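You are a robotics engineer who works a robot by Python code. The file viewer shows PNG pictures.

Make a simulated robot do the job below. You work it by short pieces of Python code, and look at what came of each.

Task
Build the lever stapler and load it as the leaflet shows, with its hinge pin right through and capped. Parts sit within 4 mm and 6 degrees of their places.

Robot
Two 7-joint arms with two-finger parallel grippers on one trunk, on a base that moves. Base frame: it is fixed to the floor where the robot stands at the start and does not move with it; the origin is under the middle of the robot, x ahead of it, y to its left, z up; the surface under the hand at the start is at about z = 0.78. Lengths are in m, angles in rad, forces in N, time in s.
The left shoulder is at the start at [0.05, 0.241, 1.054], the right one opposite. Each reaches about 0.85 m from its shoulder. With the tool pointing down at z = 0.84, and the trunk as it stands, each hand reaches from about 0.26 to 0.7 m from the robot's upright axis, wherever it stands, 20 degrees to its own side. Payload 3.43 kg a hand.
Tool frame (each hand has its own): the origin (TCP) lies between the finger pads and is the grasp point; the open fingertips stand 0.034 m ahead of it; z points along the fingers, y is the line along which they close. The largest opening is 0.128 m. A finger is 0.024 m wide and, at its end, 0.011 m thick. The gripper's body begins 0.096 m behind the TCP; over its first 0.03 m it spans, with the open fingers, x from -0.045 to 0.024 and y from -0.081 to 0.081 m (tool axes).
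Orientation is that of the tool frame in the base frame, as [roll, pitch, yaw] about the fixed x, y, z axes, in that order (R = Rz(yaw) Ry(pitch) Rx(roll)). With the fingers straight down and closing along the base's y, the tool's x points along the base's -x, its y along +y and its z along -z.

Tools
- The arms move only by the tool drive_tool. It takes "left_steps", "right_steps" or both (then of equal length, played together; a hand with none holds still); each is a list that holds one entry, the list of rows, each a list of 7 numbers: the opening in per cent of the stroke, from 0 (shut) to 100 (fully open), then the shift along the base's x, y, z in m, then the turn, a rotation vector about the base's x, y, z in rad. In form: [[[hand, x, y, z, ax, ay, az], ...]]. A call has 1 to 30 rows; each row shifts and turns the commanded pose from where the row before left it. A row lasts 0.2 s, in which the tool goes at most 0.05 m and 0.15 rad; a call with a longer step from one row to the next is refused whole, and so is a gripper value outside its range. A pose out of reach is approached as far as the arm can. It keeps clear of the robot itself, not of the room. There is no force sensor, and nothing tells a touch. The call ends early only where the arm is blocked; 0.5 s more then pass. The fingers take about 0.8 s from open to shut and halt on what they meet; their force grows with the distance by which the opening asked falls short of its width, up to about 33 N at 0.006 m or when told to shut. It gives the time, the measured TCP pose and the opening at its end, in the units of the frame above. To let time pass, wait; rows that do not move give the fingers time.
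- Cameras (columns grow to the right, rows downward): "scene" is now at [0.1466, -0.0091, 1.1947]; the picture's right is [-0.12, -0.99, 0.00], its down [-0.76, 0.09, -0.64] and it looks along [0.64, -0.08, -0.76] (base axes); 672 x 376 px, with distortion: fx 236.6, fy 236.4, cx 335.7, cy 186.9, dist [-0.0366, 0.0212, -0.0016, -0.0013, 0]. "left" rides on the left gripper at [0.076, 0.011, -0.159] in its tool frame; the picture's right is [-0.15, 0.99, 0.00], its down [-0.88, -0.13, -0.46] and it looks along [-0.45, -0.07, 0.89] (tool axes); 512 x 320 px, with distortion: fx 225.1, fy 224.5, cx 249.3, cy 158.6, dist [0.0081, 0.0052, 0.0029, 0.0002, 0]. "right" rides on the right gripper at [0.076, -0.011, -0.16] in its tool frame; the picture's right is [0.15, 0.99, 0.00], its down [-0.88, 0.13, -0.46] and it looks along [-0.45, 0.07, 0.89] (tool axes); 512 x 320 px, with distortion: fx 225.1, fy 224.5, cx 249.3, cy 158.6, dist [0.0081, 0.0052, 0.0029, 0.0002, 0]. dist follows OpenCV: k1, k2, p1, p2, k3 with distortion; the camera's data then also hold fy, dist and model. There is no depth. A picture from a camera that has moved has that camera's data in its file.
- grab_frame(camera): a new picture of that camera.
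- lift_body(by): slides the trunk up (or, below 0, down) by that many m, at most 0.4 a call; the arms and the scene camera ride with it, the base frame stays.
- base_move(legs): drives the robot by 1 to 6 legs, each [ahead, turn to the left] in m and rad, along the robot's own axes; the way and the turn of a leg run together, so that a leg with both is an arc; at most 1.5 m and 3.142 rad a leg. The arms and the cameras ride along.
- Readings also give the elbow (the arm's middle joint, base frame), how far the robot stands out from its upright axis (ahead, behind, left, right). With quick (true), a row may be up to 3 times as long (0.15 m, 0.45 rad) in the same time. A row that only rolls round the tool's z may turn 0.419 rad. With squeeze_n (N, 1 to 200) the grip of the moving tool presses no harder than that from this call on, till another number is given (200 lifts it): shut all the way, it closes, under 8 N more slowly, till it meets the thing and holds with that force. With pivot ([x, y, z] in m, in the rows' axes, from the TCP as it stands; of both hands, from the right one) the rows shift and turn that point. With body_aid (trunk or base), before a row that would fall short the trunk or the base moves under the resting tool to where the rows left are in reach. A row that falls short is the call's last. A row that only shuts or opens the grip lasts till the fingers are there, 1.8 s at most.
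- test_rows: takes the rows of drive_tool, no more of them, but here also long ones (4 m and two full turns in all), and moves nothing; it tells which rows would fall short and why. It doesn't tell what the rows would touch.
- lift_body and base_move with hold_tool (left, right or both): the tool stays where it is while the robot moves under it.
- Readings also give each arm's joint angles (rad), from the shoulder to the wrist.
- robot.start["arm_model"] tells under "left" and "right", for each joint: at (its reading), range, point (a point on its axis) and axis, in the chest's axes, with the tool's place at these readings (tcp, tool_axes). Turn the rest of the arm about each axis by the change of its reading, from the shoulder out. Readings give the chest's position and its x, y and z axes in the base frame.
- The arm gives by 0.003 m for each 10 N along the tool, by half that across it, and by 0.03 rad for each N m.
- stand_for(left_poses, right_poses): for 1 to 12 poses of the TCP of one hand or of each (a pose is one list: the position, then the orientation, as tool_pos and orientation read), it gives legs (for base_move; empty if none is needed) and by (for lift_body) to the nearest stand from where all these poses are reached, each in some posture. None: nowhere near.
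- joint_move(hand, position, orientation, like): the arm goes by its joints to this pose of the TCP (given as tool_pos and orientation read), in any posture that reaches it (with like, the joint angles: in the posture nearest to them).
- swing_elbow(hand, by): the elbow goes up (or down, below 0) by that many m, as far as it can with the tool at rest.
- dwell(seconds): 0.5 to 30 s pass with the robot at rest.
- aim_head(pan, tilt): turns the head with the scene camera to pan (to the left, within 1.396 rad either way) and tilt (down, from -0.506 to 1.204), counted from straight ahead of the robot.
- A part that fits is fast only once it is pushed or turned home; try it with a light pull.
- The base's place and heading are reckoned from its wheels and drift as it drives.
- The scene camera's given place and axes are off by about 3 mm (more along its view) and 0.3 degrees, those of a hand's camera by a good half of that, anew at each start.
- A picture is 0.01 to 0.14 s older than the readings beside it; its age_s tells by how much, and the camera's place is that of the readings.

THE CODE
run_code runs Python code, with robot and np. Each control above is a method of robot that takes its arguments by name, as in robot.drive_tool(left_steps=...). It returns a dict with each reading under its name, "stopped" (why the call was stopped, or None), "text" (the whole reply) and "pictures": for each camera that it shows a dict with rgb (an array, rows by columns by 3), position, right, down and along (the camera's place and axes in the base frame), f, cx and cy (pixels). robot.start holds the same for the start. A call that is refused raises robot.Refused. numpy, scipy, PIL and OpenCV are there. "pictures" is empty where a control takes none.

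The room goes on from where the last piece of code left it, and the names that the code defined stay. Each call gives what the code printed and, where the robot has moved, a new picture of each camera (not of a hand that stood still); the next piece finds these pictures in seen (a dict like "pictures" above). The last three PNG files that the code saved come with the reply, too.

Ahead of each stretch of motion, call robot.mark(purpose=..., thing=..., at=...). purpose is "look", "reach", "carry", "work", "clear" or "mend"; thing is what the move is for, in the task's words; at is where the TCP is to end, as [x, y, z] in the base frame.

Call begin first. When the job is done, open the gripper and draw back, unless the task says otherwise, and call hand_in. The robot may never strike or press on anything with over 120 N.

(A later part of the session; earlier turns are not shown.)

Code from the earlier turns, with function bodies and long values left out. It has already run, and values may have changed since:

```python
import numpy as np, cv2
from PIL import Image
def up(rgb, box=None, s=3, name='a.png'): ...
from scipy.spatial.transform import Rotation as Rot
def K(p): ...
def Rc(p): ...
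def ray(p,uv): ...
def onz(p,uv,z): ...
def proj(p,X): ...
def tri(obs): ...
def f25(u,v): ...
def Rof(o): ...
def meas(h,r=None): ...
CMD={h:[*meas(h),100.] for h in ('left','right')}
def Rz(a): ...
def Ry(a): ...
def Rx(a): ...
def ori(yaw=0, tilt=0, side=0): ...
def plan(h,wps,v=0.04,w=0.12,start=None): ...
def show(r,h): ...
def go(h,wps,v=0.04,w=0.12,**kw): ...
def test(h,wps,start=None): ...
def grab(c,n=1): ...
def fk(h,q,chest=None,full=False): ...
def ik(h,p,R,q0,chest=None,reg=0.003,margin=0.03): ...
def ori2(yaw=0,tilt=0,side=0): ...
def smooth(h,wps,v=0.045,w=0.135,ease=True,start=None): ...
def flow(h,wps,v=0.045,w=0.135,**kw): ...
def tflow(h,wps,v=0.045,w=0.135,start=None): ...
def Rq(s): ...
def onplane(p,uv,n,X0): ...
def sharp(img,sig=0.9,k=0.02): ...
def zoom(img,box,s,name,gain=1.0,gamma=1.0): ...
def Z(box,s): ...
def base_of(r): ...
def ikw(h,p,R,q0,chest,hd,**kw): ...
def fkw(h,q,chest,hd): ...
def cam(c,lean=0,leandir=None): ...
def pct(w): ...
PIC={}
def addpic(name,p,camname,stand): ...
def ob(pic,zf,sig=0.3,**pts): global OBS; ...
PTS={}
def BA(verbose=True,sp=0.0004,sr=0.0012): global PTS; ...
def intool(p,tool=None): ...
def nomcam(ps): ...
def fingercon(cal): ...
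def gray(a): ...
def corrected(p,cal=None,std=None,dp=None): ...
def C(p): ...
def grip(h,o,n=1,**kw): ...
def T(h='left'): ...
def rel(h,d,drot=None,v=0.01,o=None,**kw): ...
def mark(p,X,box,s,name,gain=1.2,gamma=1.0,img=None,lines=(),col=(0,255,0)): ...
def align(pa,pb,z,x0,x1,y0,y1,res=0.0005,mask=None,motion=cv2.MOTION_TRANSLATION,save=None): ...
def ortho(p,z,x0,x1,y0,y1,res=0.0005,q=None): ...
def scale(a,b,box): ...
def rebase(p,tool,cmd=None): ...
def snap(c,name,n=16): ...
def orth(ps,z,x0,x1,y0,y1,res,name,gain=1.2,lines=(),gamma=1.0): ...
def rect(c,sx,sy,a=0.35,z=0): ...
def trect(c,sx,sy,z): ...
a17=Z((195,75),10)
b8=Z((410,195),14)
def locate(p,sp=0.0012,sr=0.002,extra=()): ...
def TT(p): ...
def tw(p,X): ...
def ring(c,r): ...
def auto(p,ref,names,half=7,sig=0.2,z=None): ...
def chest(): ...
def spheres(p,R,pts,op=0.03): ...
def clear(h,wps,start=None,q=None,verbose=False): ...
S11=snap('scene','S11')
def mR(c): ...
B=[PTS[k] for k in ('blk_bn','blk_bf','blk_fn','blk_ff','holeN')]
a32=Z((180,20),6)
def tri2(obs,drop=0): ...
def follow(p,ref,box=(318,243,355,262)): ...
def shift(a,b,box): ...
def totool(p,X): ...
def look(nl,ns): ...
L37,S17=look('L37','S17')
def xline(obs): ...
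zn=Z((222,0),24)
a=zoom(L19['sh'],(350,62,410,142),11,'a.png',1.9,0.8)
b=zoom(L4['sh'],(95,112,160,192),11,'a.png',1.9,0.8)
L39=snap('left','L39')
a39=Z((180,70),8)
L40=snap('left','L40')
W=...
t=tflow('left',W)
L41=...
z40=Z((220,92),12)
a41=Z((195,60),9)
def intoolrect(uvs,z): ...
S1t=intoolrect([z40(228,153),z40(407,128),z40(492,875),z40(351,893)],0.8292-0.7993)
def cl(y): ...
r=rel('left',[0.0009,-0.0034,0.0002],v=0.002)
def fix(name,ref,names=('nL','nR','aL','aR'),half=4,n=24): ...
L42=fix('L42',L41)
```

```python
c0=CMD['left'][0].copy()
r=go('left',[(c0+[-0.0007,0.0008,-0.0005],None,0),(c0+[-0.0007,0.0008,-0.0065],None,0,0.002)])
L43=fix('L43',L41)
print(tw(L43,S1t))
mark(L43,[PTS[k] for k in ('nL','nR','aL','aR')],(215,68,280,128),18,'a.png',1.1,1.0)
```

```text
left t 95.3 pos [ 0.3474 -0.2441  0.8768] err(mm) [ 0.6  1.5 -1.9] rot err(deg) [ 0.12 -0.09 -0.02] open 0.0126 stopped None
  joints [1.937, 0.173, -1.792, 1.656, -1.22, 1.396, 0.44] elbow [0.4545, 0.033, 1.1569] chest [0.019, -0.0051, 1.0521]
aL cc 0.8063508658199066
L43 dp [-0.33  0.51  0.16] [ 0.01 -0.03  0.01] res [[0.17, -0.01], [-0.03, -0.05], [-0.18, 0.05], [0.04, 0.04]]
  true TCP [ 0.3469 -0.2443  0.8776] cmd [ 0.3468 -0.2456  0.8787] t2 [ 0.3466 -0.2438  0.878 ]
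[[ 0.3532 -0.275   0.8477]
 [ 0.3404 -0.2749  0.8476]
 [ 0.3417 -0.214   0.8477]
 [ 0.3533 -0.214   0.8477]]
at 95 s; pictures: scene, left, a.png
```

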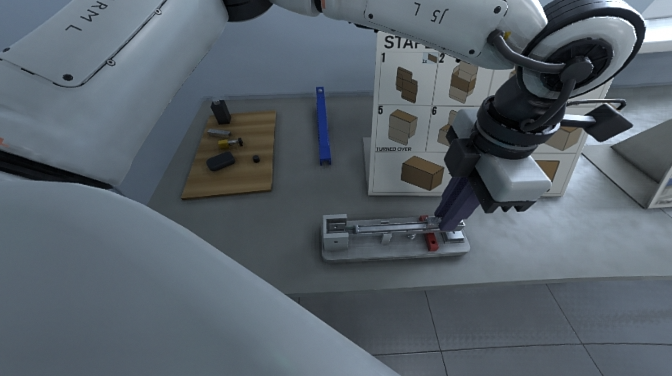

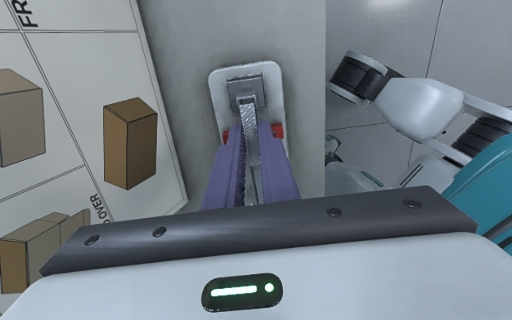

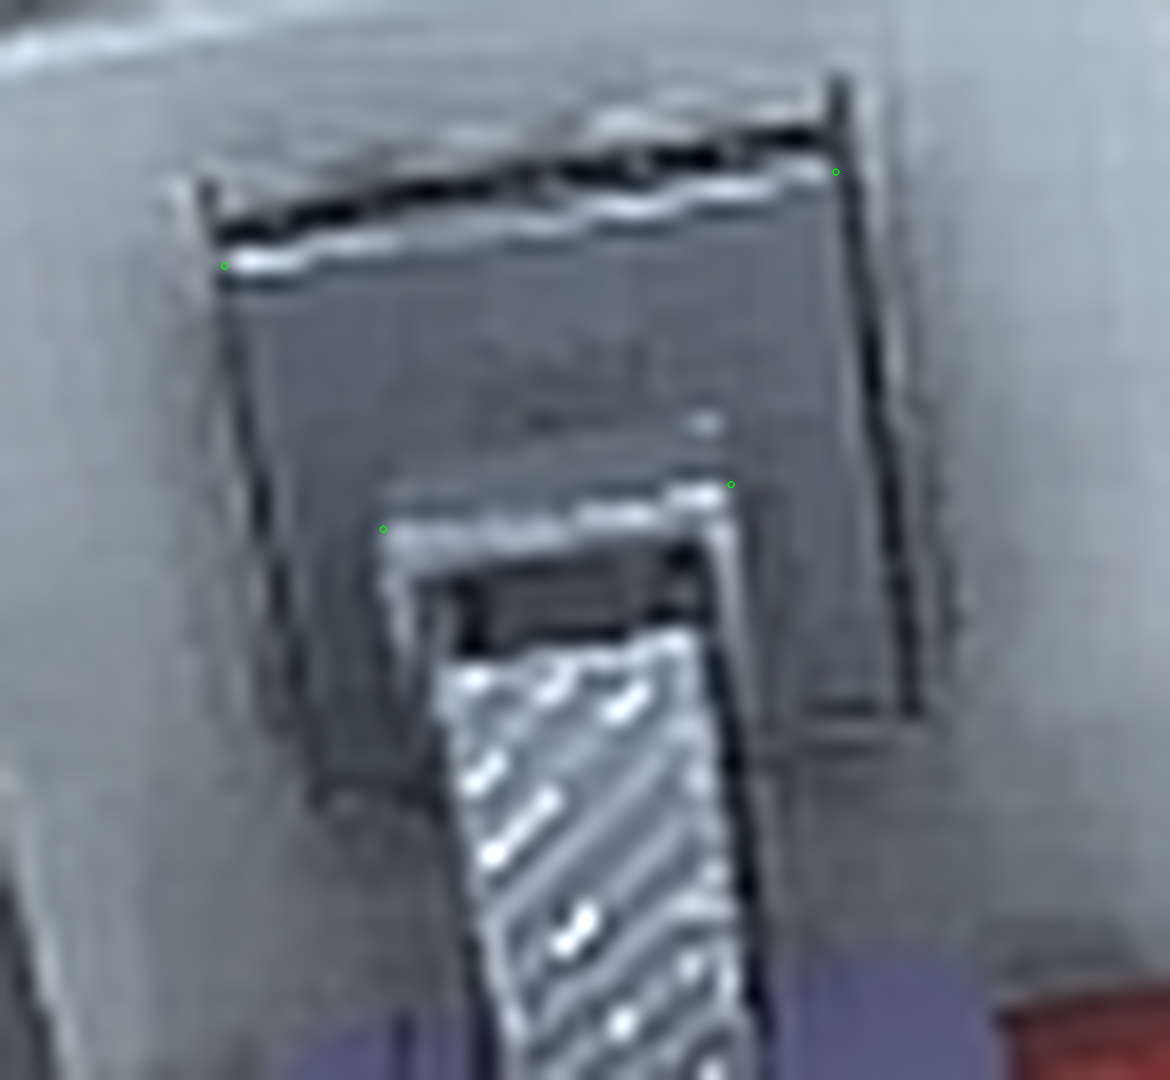

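```python
c0=CMD['left'][0].copy()
r=go('left',[(c0+[-0.0001,-0.0006,-0.005],None,0,0.0025)])
L44=fix('L44',L43); print(tw(L44,S1t))
ok=abs(PIC['L44']['dp'][2])<0.002 and np.linalg.norm(shift(L43['avg'],L44['avg'],(240,101,256,112)))<0.4
print('ok',ok,shift(L43['avg'],L44['avg'],(240,101,256,112)))
mark(L44,[PTS[k] for k in ('nL','nR','aL','aR')],(215,68,280,128),18,'a.png',1.1,1.0)
```

```text
left t 96.2 pos [ 0.3466 -0.2466  0.8733] err(mm) [-0.1 -0.4 -0.4] rot err(deg) [ 0.12 -0.09 -0.02] open 0.0126 stopped None
  joints [1.929, 0.169, -1.798, 1.655, -1.227, 1.389, 0.442] elbow [0.4559, 0.0325, 1.1558] chest [0.019, -0.0052, 1.0521]
aL lost
L44 dp [0.03 0.84 0.01] [ 0.   -0.   -0.02] res [[0.02, -0.15], [0.01, 0.17], [-0.03, 0.0]]
  true TCP [ 0.3468 -0.2456  0.8732] cmd [ 0.3467 -0.2462  0.8737] t2 [ 0.3469 -0.2463  0.8723]
[[ 0.3531 -0.2762  0.8432]
 [ 0.3403 -0.2761  0.8432]
 [ 0.3416 -0.2153  0.8433]
 [ 0.3532 -0.2152  0.8433]]
ok True [-0.0412  0.1029]
at 96 s; pictures: scene, left, a.png
```

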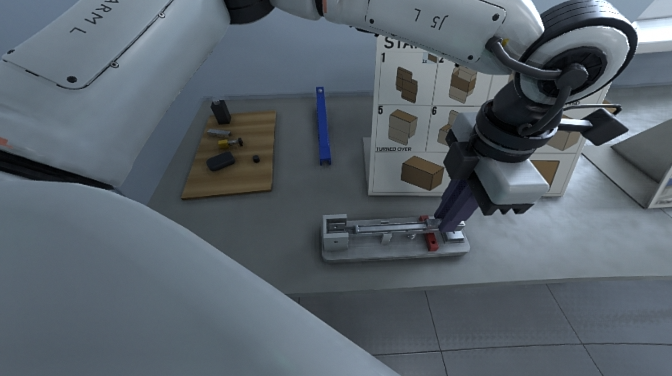

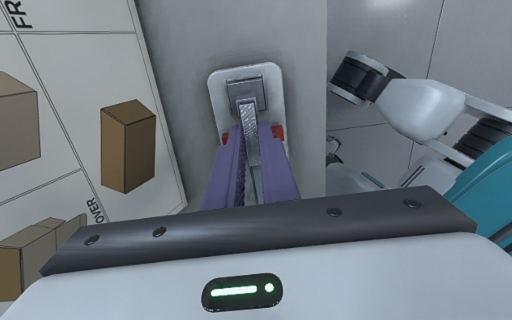

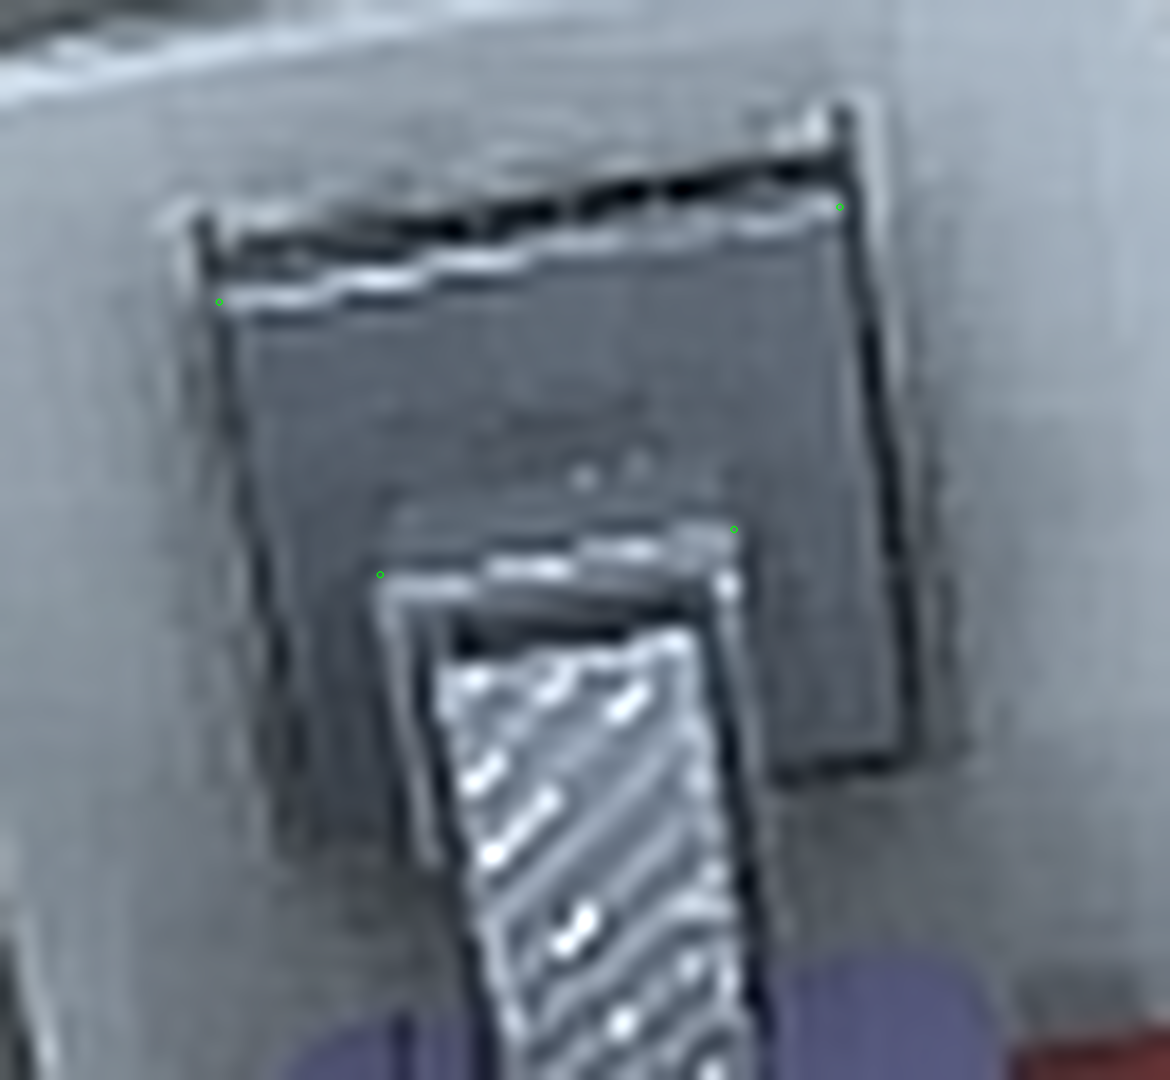

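```python
r=rel('left',[0,-0.0004,-0.007],v=0.0025)
L45=fix('L45',L44,names=('aL','aR'),half=5); print(tw(L45,S1t))
print('strip in hand',shift(L43['avg'],L45['avg'],(240,104,256,116)))
mark(L45,[PTS[k] for k in ('nL','nR','aL','aR')],(215,68,280,128),18,'a.png',1.1,1.0)
```

```text
left t 97.1 pos [ 0.3474 -0.2456  0.8649] err(mm) [ 0.7  1.  -1.8] rot err(deg) [ 0.11 -0.02 -0.02] open 0.0126 stopped None
  joints [1.916, 0.166, -1.806, 1.651, -1.239, 1.379, 0.442] elbow [0.4569, 0.0292, 1.1517] chest [0.0189, -0.0052, 1.0521]
aL cc 0.7920841176456803
L45 dp [ 0.58 -0.33  0.38] [-0.01 -0.01  0.01] res [[-0.07, 0.04], [0.06, -0.04]]
  true TCP [ 0.3478 -0.2464  0.8658] cmd [ 0.3467 -0.2466  0.8667] t2 [ 0.3476 -0.2464  0.8657]
[[ 0.3541 -0.2771  0.8359]
 [ 0.3413 -0.277   0.8359]
 [ 0.3425 -0.2161  0.8359]
 [ 0.354  -0.2161  0.8359]]
strip in hand [-0.1552  0.2506]
at 97 s; pictures: scene, left, a.png
```

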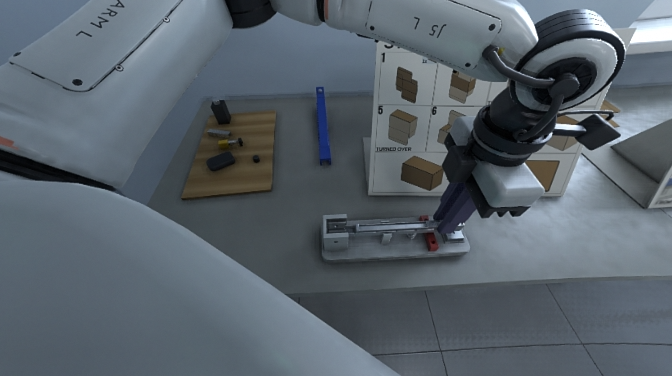

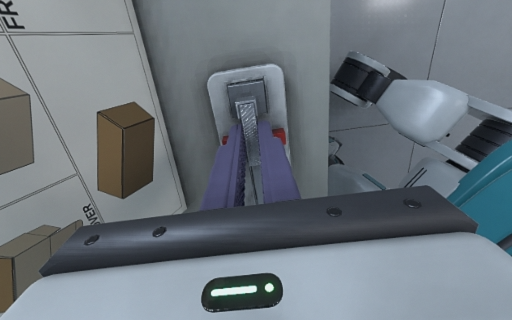

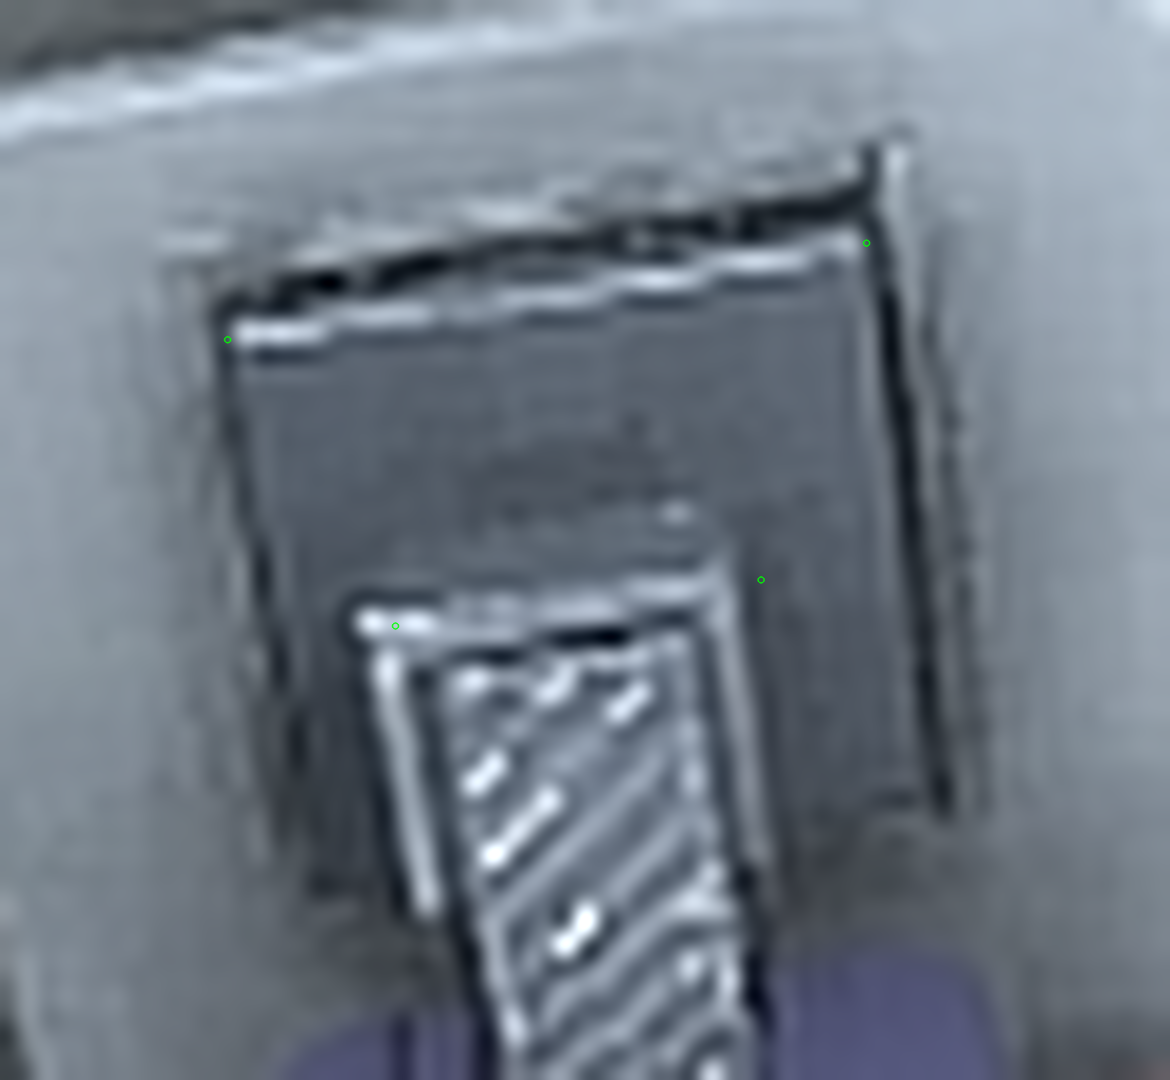

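```python
S18=snap('scene','S18',32); S18['sh']=sharp(S18['avg'],0.55,0.03); print(follow(S18,S11,(316,234,352,265)))
print('lug',shift(S17['avg'],S18['avg'],(327,222,347,232)),'cross',shift(S17['avg'],S18['avg'],(350,222,368,236)),'mid',shift(S17['avg'],S18['avg'],(368,223,400,234)),'base',shift(S17['avg'],S18['avg'],(316,234,352,265)))
a=zoom(S17['sh'],(318,208,478,248),10,'a.png',1.5,0.9);b=zoom(S18['sh'],(318,208,478,248),10,'a.png',1.5,0.9)
Image.fromarray(np.vstack([a,b])).save('a.png')
```

```text
[-0.1465 -0.3339]
Traceback (most recent call last):
  File "code88", line 3, in <module>
    print('lug',shift(S17['avg'],S18['avg'],(327,222,347,232)),'cross',shift(S17['avg'],S18['avg'],(350,222,368,236)),'mid',shift(S17['avg'],S18['avg'],(368,223,400,234)),'base',shift(S17['avg'],S18['avg'],(316,234,352,265)))
                ~~~~~^^^^^^^^^^^^^^^^^^^^^^^^^^^^^^^^^^^^^^^^^
  File "code73", line 4, in shift
    w=np.eye(2,3,dtype=np.float32); cc,w=cv2.findTransformECC(hp(a),hp(b),w,cv2.MOTION_TRANSLATION,(3,100,1e-6),None,1); return w[:,2]
                                         ~~~~~~~~~~~~~~~~~~~~^^^^^^^^^^^^^^^^^^^^^^^^^^^^^^^^^^^^^^^^^^^^^^^^^^^^^^^^^^
cv2.error: OpenCV(4.12.0) /io/opencv/modules/video/src/ecc.cpp:574: error: (-7:Iterations do not converge) NaN encountered. in function 'findTransformECC'
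at 97 s; pictures: none, as the robot has not moved
```

```python
a=mark(S17,B,(318,208,478,248),10,'a.png',1.5,0.9);b=mark(S18,B,(318,208,478,248),10,'a.png',1.5,0.9)
Image.fromarray(np.vstack([a,b])).save('a.png')
a=mark(S17,B,(318,210,388,245),22,'b.png',1.7,0.9);b=mark(S18,B,(318,210,388,245),22,'b.png',1.7,0.9)
Image.fromarray(np.vstack([a,b])).save('b.png')
```

```text
at 97 s; pictures: a.png, b.png
```

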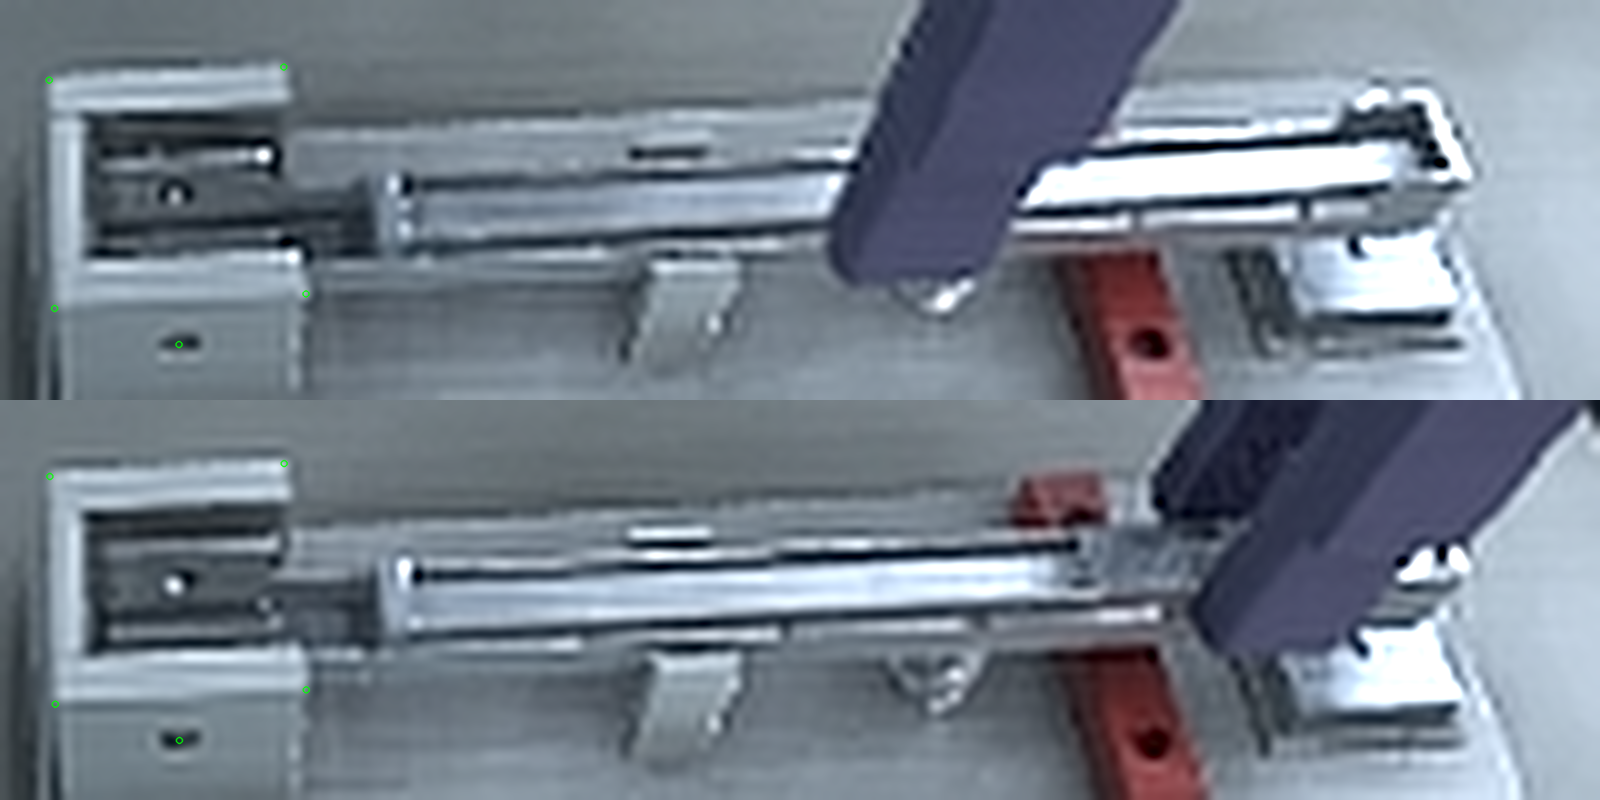

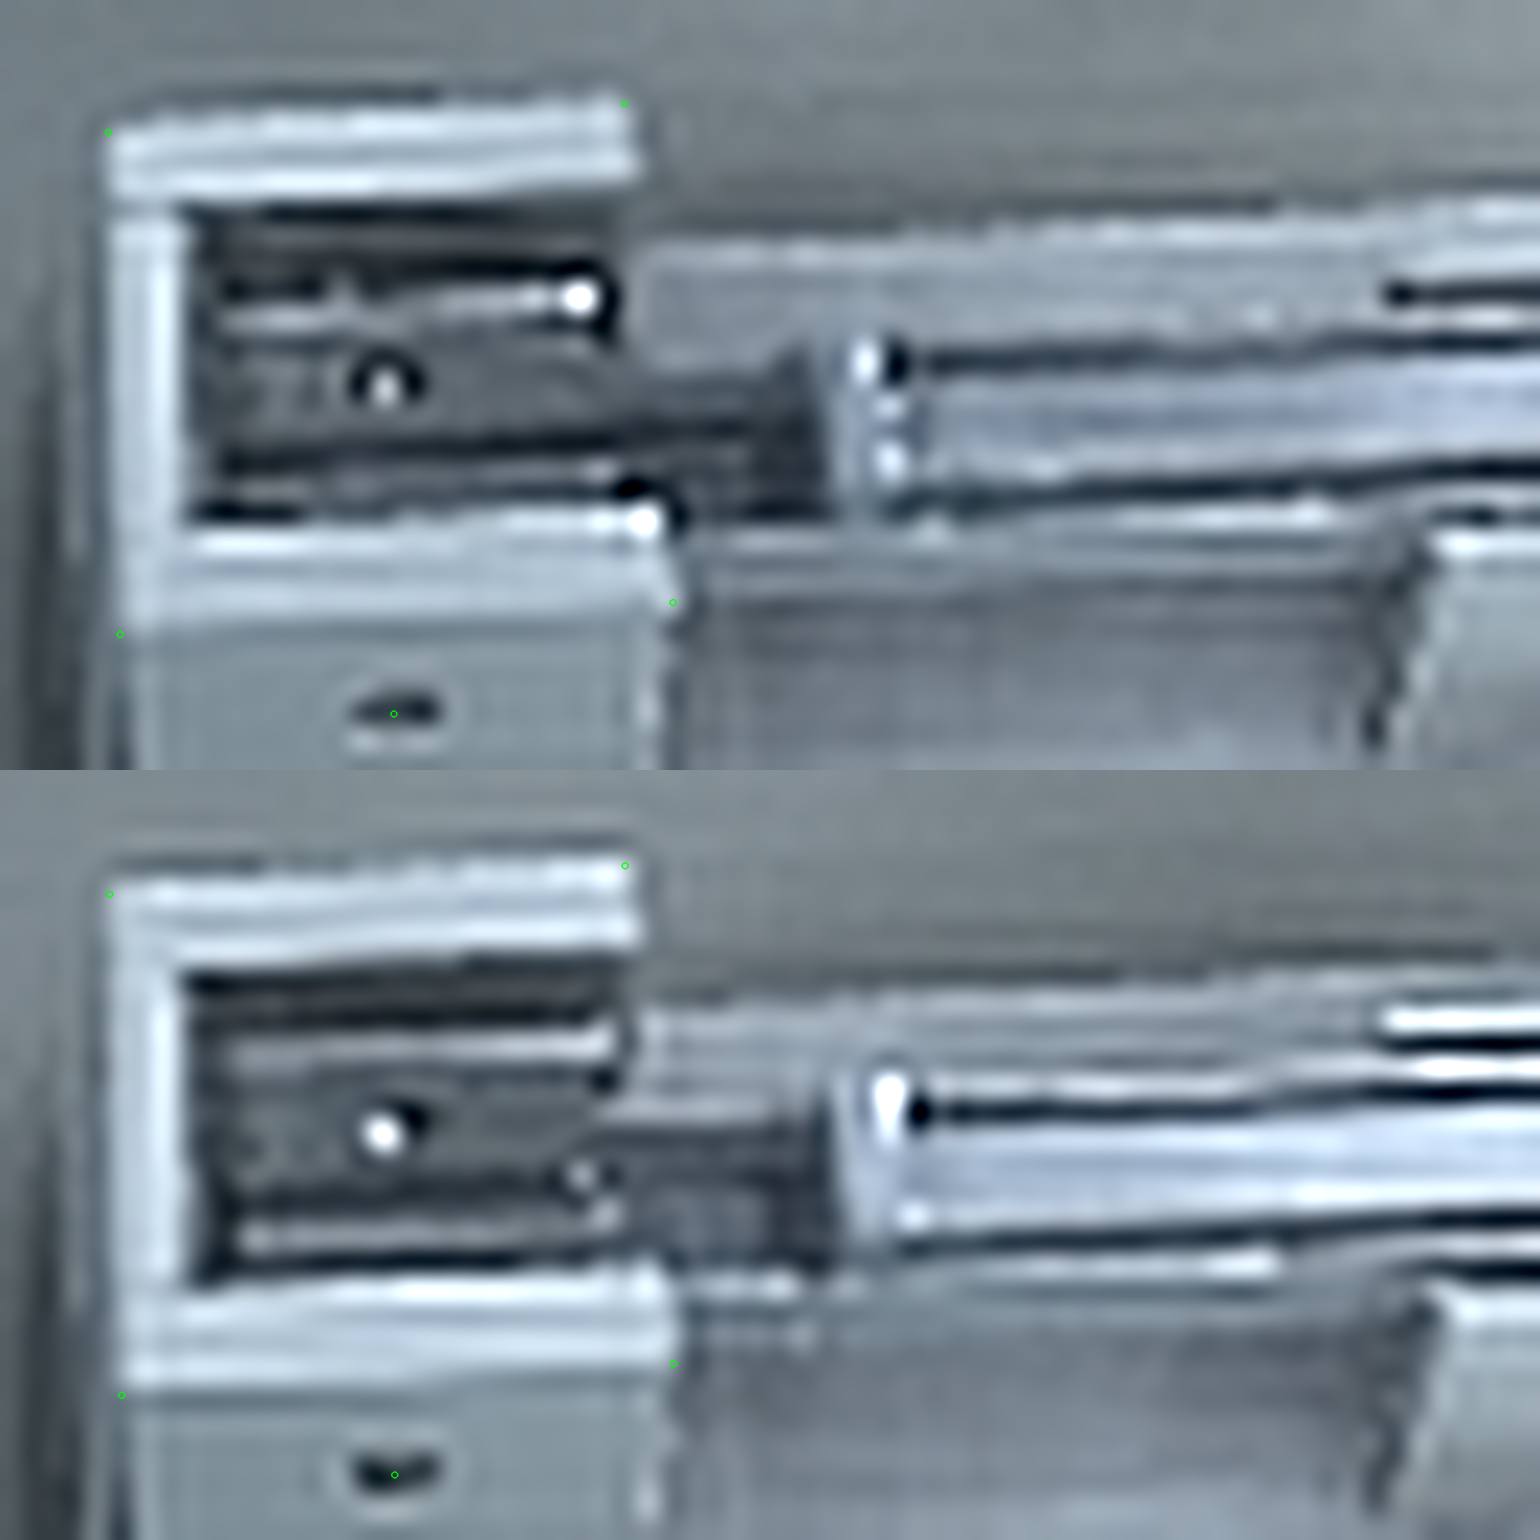

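```python
robot.mark(purpose="clear", thing="staple strip", at=[0.35,-0.2,0.895])
c0=CMD['left'][0].copy()
r=go('left',[(c0+[-0.0003,0,0.0008],None,0),(None,None,pct(0.026)),(None,None,None)])
r=flow('left',[(c0+[0,0.003,0.02],None,pct(0.04)),((0.351,-0.195,0.893),None,pct(0.04))],v=0.03)
L46=snap('left','L46',24); auto(L46,L37,['rF','rN']); locate(L46)
S19=snap('scene','S19',32); S19['sh']=sharp(S19['avg'],0.55,0.03); print(follow(S19,S11,(316,234,352,265)))
a=mark(S17,B,(318,210,388,245),22,'b.png',1.7,0.9);b=mark(S19,B,(318,210,388,245),22,'b.png',1.7,0.9)
Image.fromarray(np.vstack([a,b])).save('b.png')
def orthv(ps,z,x0,x1,y0,y1,res,name,gain=1.2,lines=()):
    ims=[]
    for p in ps: orth([p],z,x0,x1,y0,y1,res,name,gain,lines); ims.append(np.array(Image.open(name)))
    Image.fromarray(np.vstack(ims)).save(name)
orthv([L37,L46],0.834,0.328,0.364,-0.29,-0.09,0.00012,'c.png',1.2,[[(cl(y),y) for y in (-0.09,-0.29)]])
```

```text
left t 98.4 pos [ 0.3467 -0.2471  0.866 ] err(mm) [ 0.3 -0.5 -1.5] rot err(deg) [ 0.11 -0.02 -0.02] open 0.0254 stopped None
  joints [1.918, 0.166, -1.806, 1.651, -1.237, 1.381, 0.442] elbow [0.4553, 0.032, 1.1552] chest [0.019, -0.0052, 1.0521]
left t 99.7 pos [ 0.351  -0.1937  0.8914] err(mm) [ 0.   1.3 -1.6] rot err(deg) [-0.    0.09  0.04] open 0.0397 stopped None
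  joints [1.993, 0.325, -1.787, 1.847, -1.203, 1.398, 0.476] elbow [0.4702, 0.0781, 1.1755] chest [0.0188, -0.0056, 1.0539]
rF cc 0.7902973402857256
rN cc 0.7728354850228552
L46 dp [0.18 0.08 0.71] [-0.   -0.    0.01] res [[-0.11, 0.04], [0.1, -0.03]]
  true TCP [ 0.3513 -0.1943  0.8926] cmd [ 0.351 -0.195  0.893] t2 [ 0.3511 -0.1953  0.8931]
[-0.0487  0.0495]
at 100 s; pictures: scene, left, b.png, c.png
```

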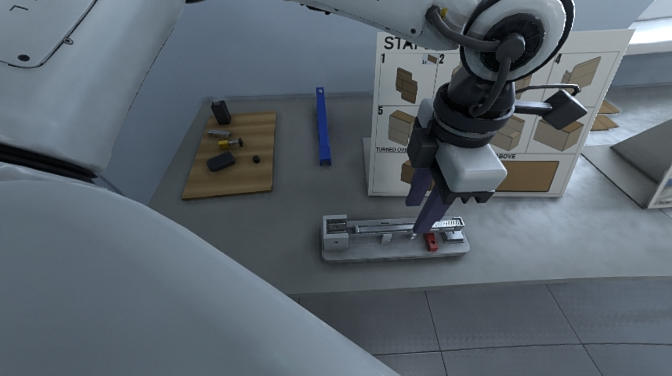

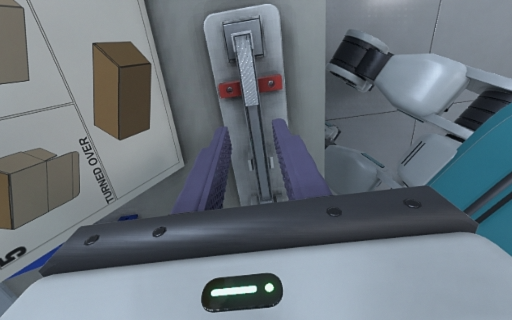

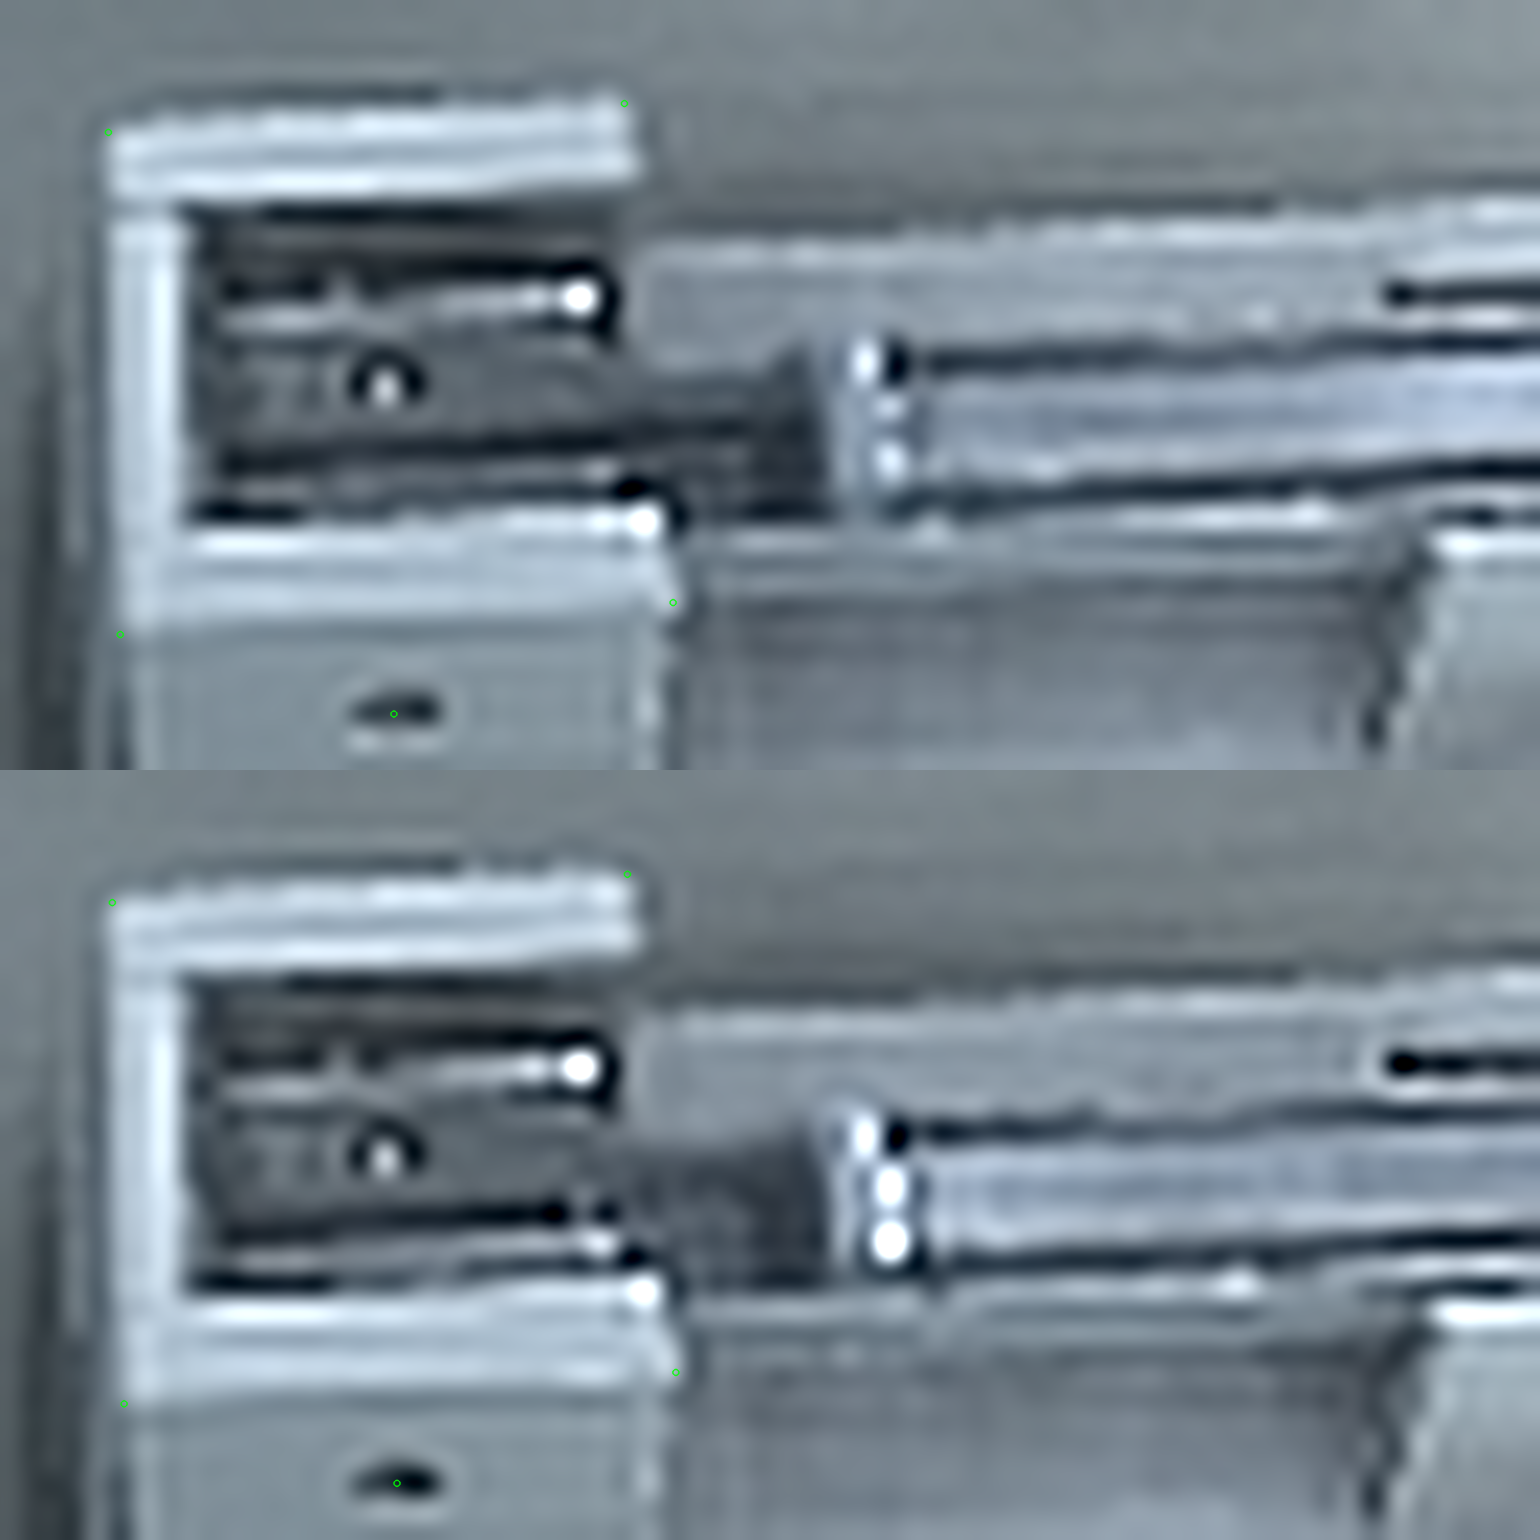

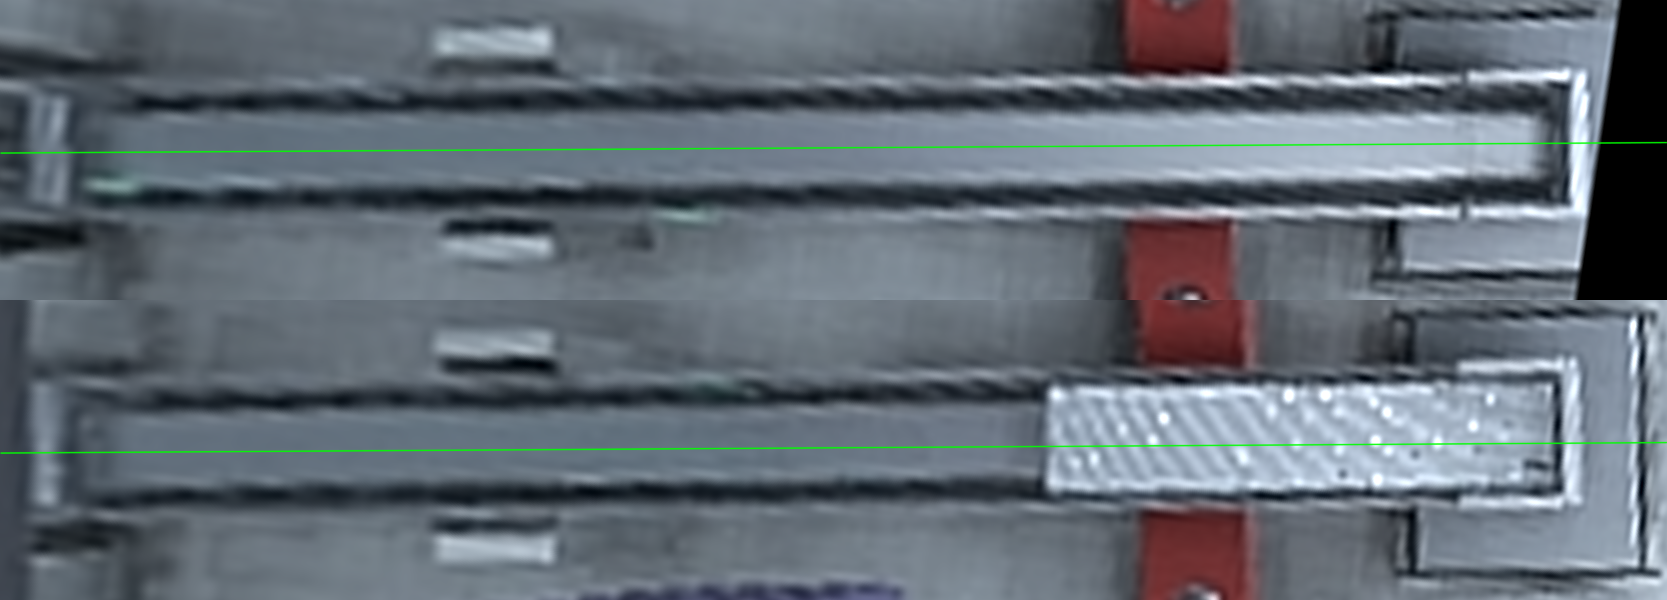

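```python
zoom(S19['sh'],(0,0,672,376),2,'a.png',1.1)
zoom(L46['sh'],(0,0,512,320),2.5,'b.png',1.1)
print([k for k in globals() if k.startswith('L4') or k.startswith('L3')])
for n in ['L38','L39','L40','L41','L42','L43','L44','L45','L46']:
    p=PIC[n]; print(n,np.round(TT(p)[0],4),None if p.get('cmd') is None else np.round(p['cmd'][0],4), np.round(Rot.from_matrix(TT(p)[1]).as_euler('xyz',degrees=True),1),p.get('open'))
zoom(PIC['L38']['sh'],(0,0,512,320),2.5,'c.png',1.1)
```

```text
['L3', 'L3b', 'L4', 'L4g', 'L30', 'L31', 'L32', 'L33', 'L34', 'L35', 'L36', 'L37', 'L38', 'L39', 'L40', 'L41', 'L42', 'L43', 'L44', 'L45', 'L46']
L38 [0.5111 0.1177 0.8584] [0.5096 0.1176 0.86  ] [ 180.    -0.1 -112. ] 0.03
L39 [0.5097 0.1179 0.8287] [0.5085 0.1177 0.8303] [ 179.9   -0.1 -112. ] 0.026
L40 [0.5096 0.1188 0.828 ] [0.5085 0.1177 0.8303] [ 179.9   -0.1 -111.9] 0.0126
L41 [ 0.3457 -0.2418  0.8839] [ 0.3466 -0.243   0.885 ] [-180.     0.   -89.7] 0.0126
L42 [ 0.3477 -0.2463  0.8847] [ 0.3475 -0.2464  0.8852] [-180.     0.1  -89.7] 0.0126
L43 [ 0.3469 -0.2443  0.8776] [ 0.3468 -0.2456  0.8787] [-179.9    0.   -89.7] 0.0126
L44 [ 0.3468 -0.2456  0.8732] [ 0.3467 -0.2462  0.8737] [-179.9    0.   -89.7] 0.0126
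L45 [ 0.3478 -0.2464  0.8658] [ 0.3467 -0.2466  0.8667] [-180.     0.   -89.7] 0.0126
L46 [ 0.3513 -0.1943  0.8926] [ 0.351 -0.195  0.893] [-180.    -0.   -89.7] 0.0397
at 100 s; pictures: a.png, b.png, c.png
```

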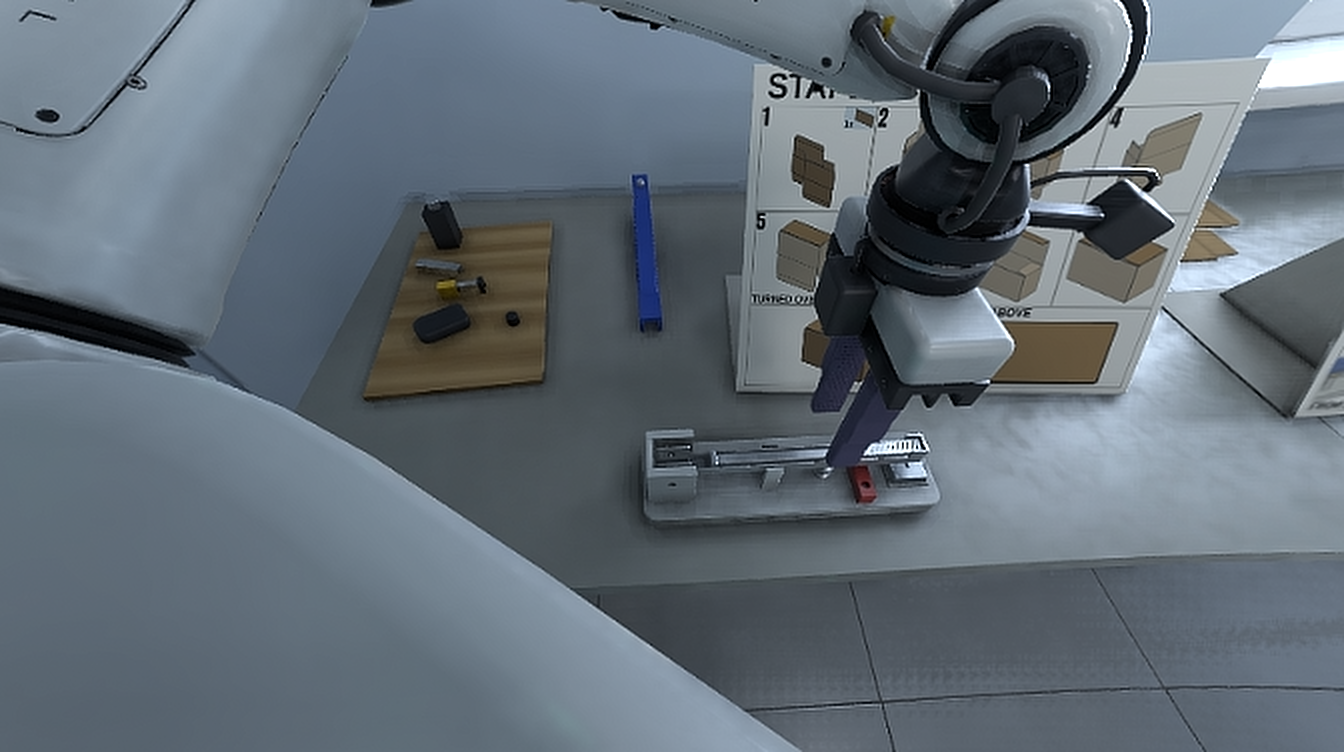

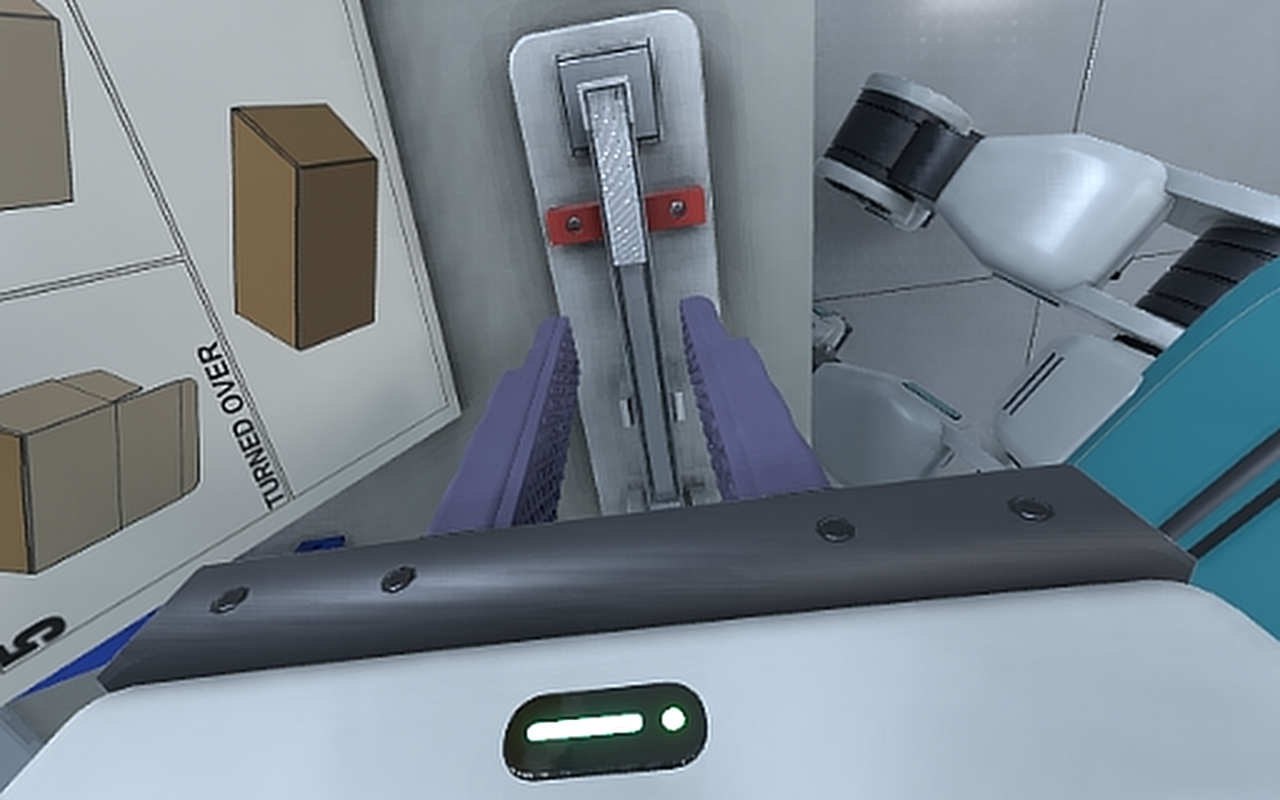

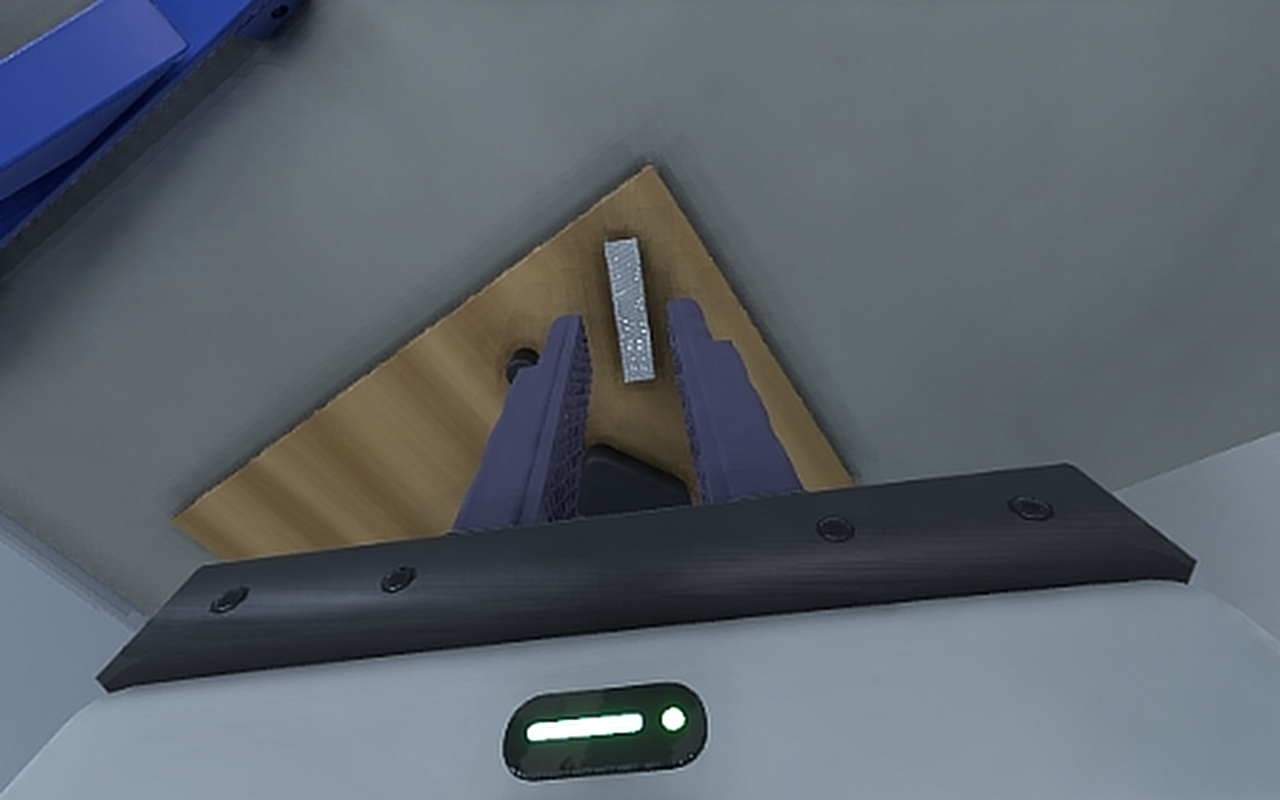

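```python
s2=np.array([PTS[k] for k in ['s2a','s2b','s2c','s2d']]); c2=s2.mean(0); d=(s2[3]-s2[0]+s2[2]-s2[1]); az2=np.degrees(np.arctan2(d[1],d[0])); print(c2,az2)
wps=[([0.365,-0.09,0.915],cam(-92),pct(0.03)),([0.50,0.08,0.915],cam(-98),pct(0.03)),([0.64,0.21,0.89],cam(az2-180),pct(0.03)),([c2[0],c2[1],0.86],cam(az2-180),pct(0.03))]
q=clear('left',wps)
t=tflow('left',wps+[([c2[0],c2[1],0.83],None,None)]); print(t['text'])
```

```text
[0.664  0.2305 0.7996] 75.524551332566
leaflet clearance (0.09493947509805124, 'finger', 0) lowest (np.float64(0.94), 'body', 13) q end [ 2.01  1.45 -1.93  1.49 -1.52  1.65 -1.2 ] elbow [0.4102 0.3897 1.0716]
15 rows
every row is in reach
every row is in reach
at 100 s; pictures: scene
```

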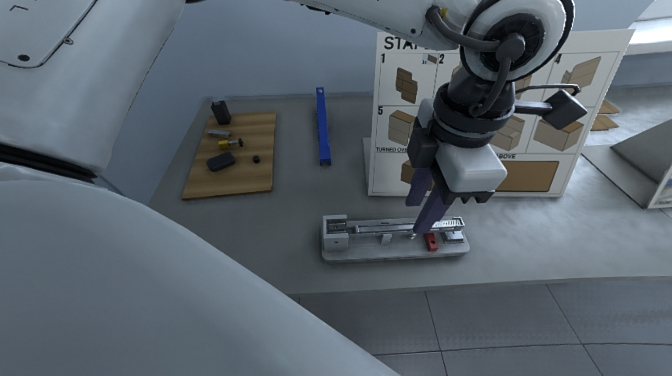

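```python
robot.mark(purpose='reach',thing='second staple strip',at=[float(c2[0]),float(c2[1]),0.83])
flow('left',wps)
L47=snap('left','L47',24)
mark(L47,s2,(156,40,356,200),6,'a.png',1.1)
zoom(L47['sh'],(0,0,512,320),2.5,'b.png',1.1)
```

```text
left t 103.2 pos [0.6646 0.2307 0.8561] err(mm) [ 0.6  0.2 -3.9] rot err(deg) [-0.03  0.1  -0.09] open 0.0299 stopped None
  joints [1.897, 1.459, -1.815, 1.494, -1.539, 1.655, -1.201] elbow [0.4106, 0.3891, 1.0658] chest [0.0197, -0.0054, 1.0537]
at 103 s; pictures: scene, left, a.png, b.png
```

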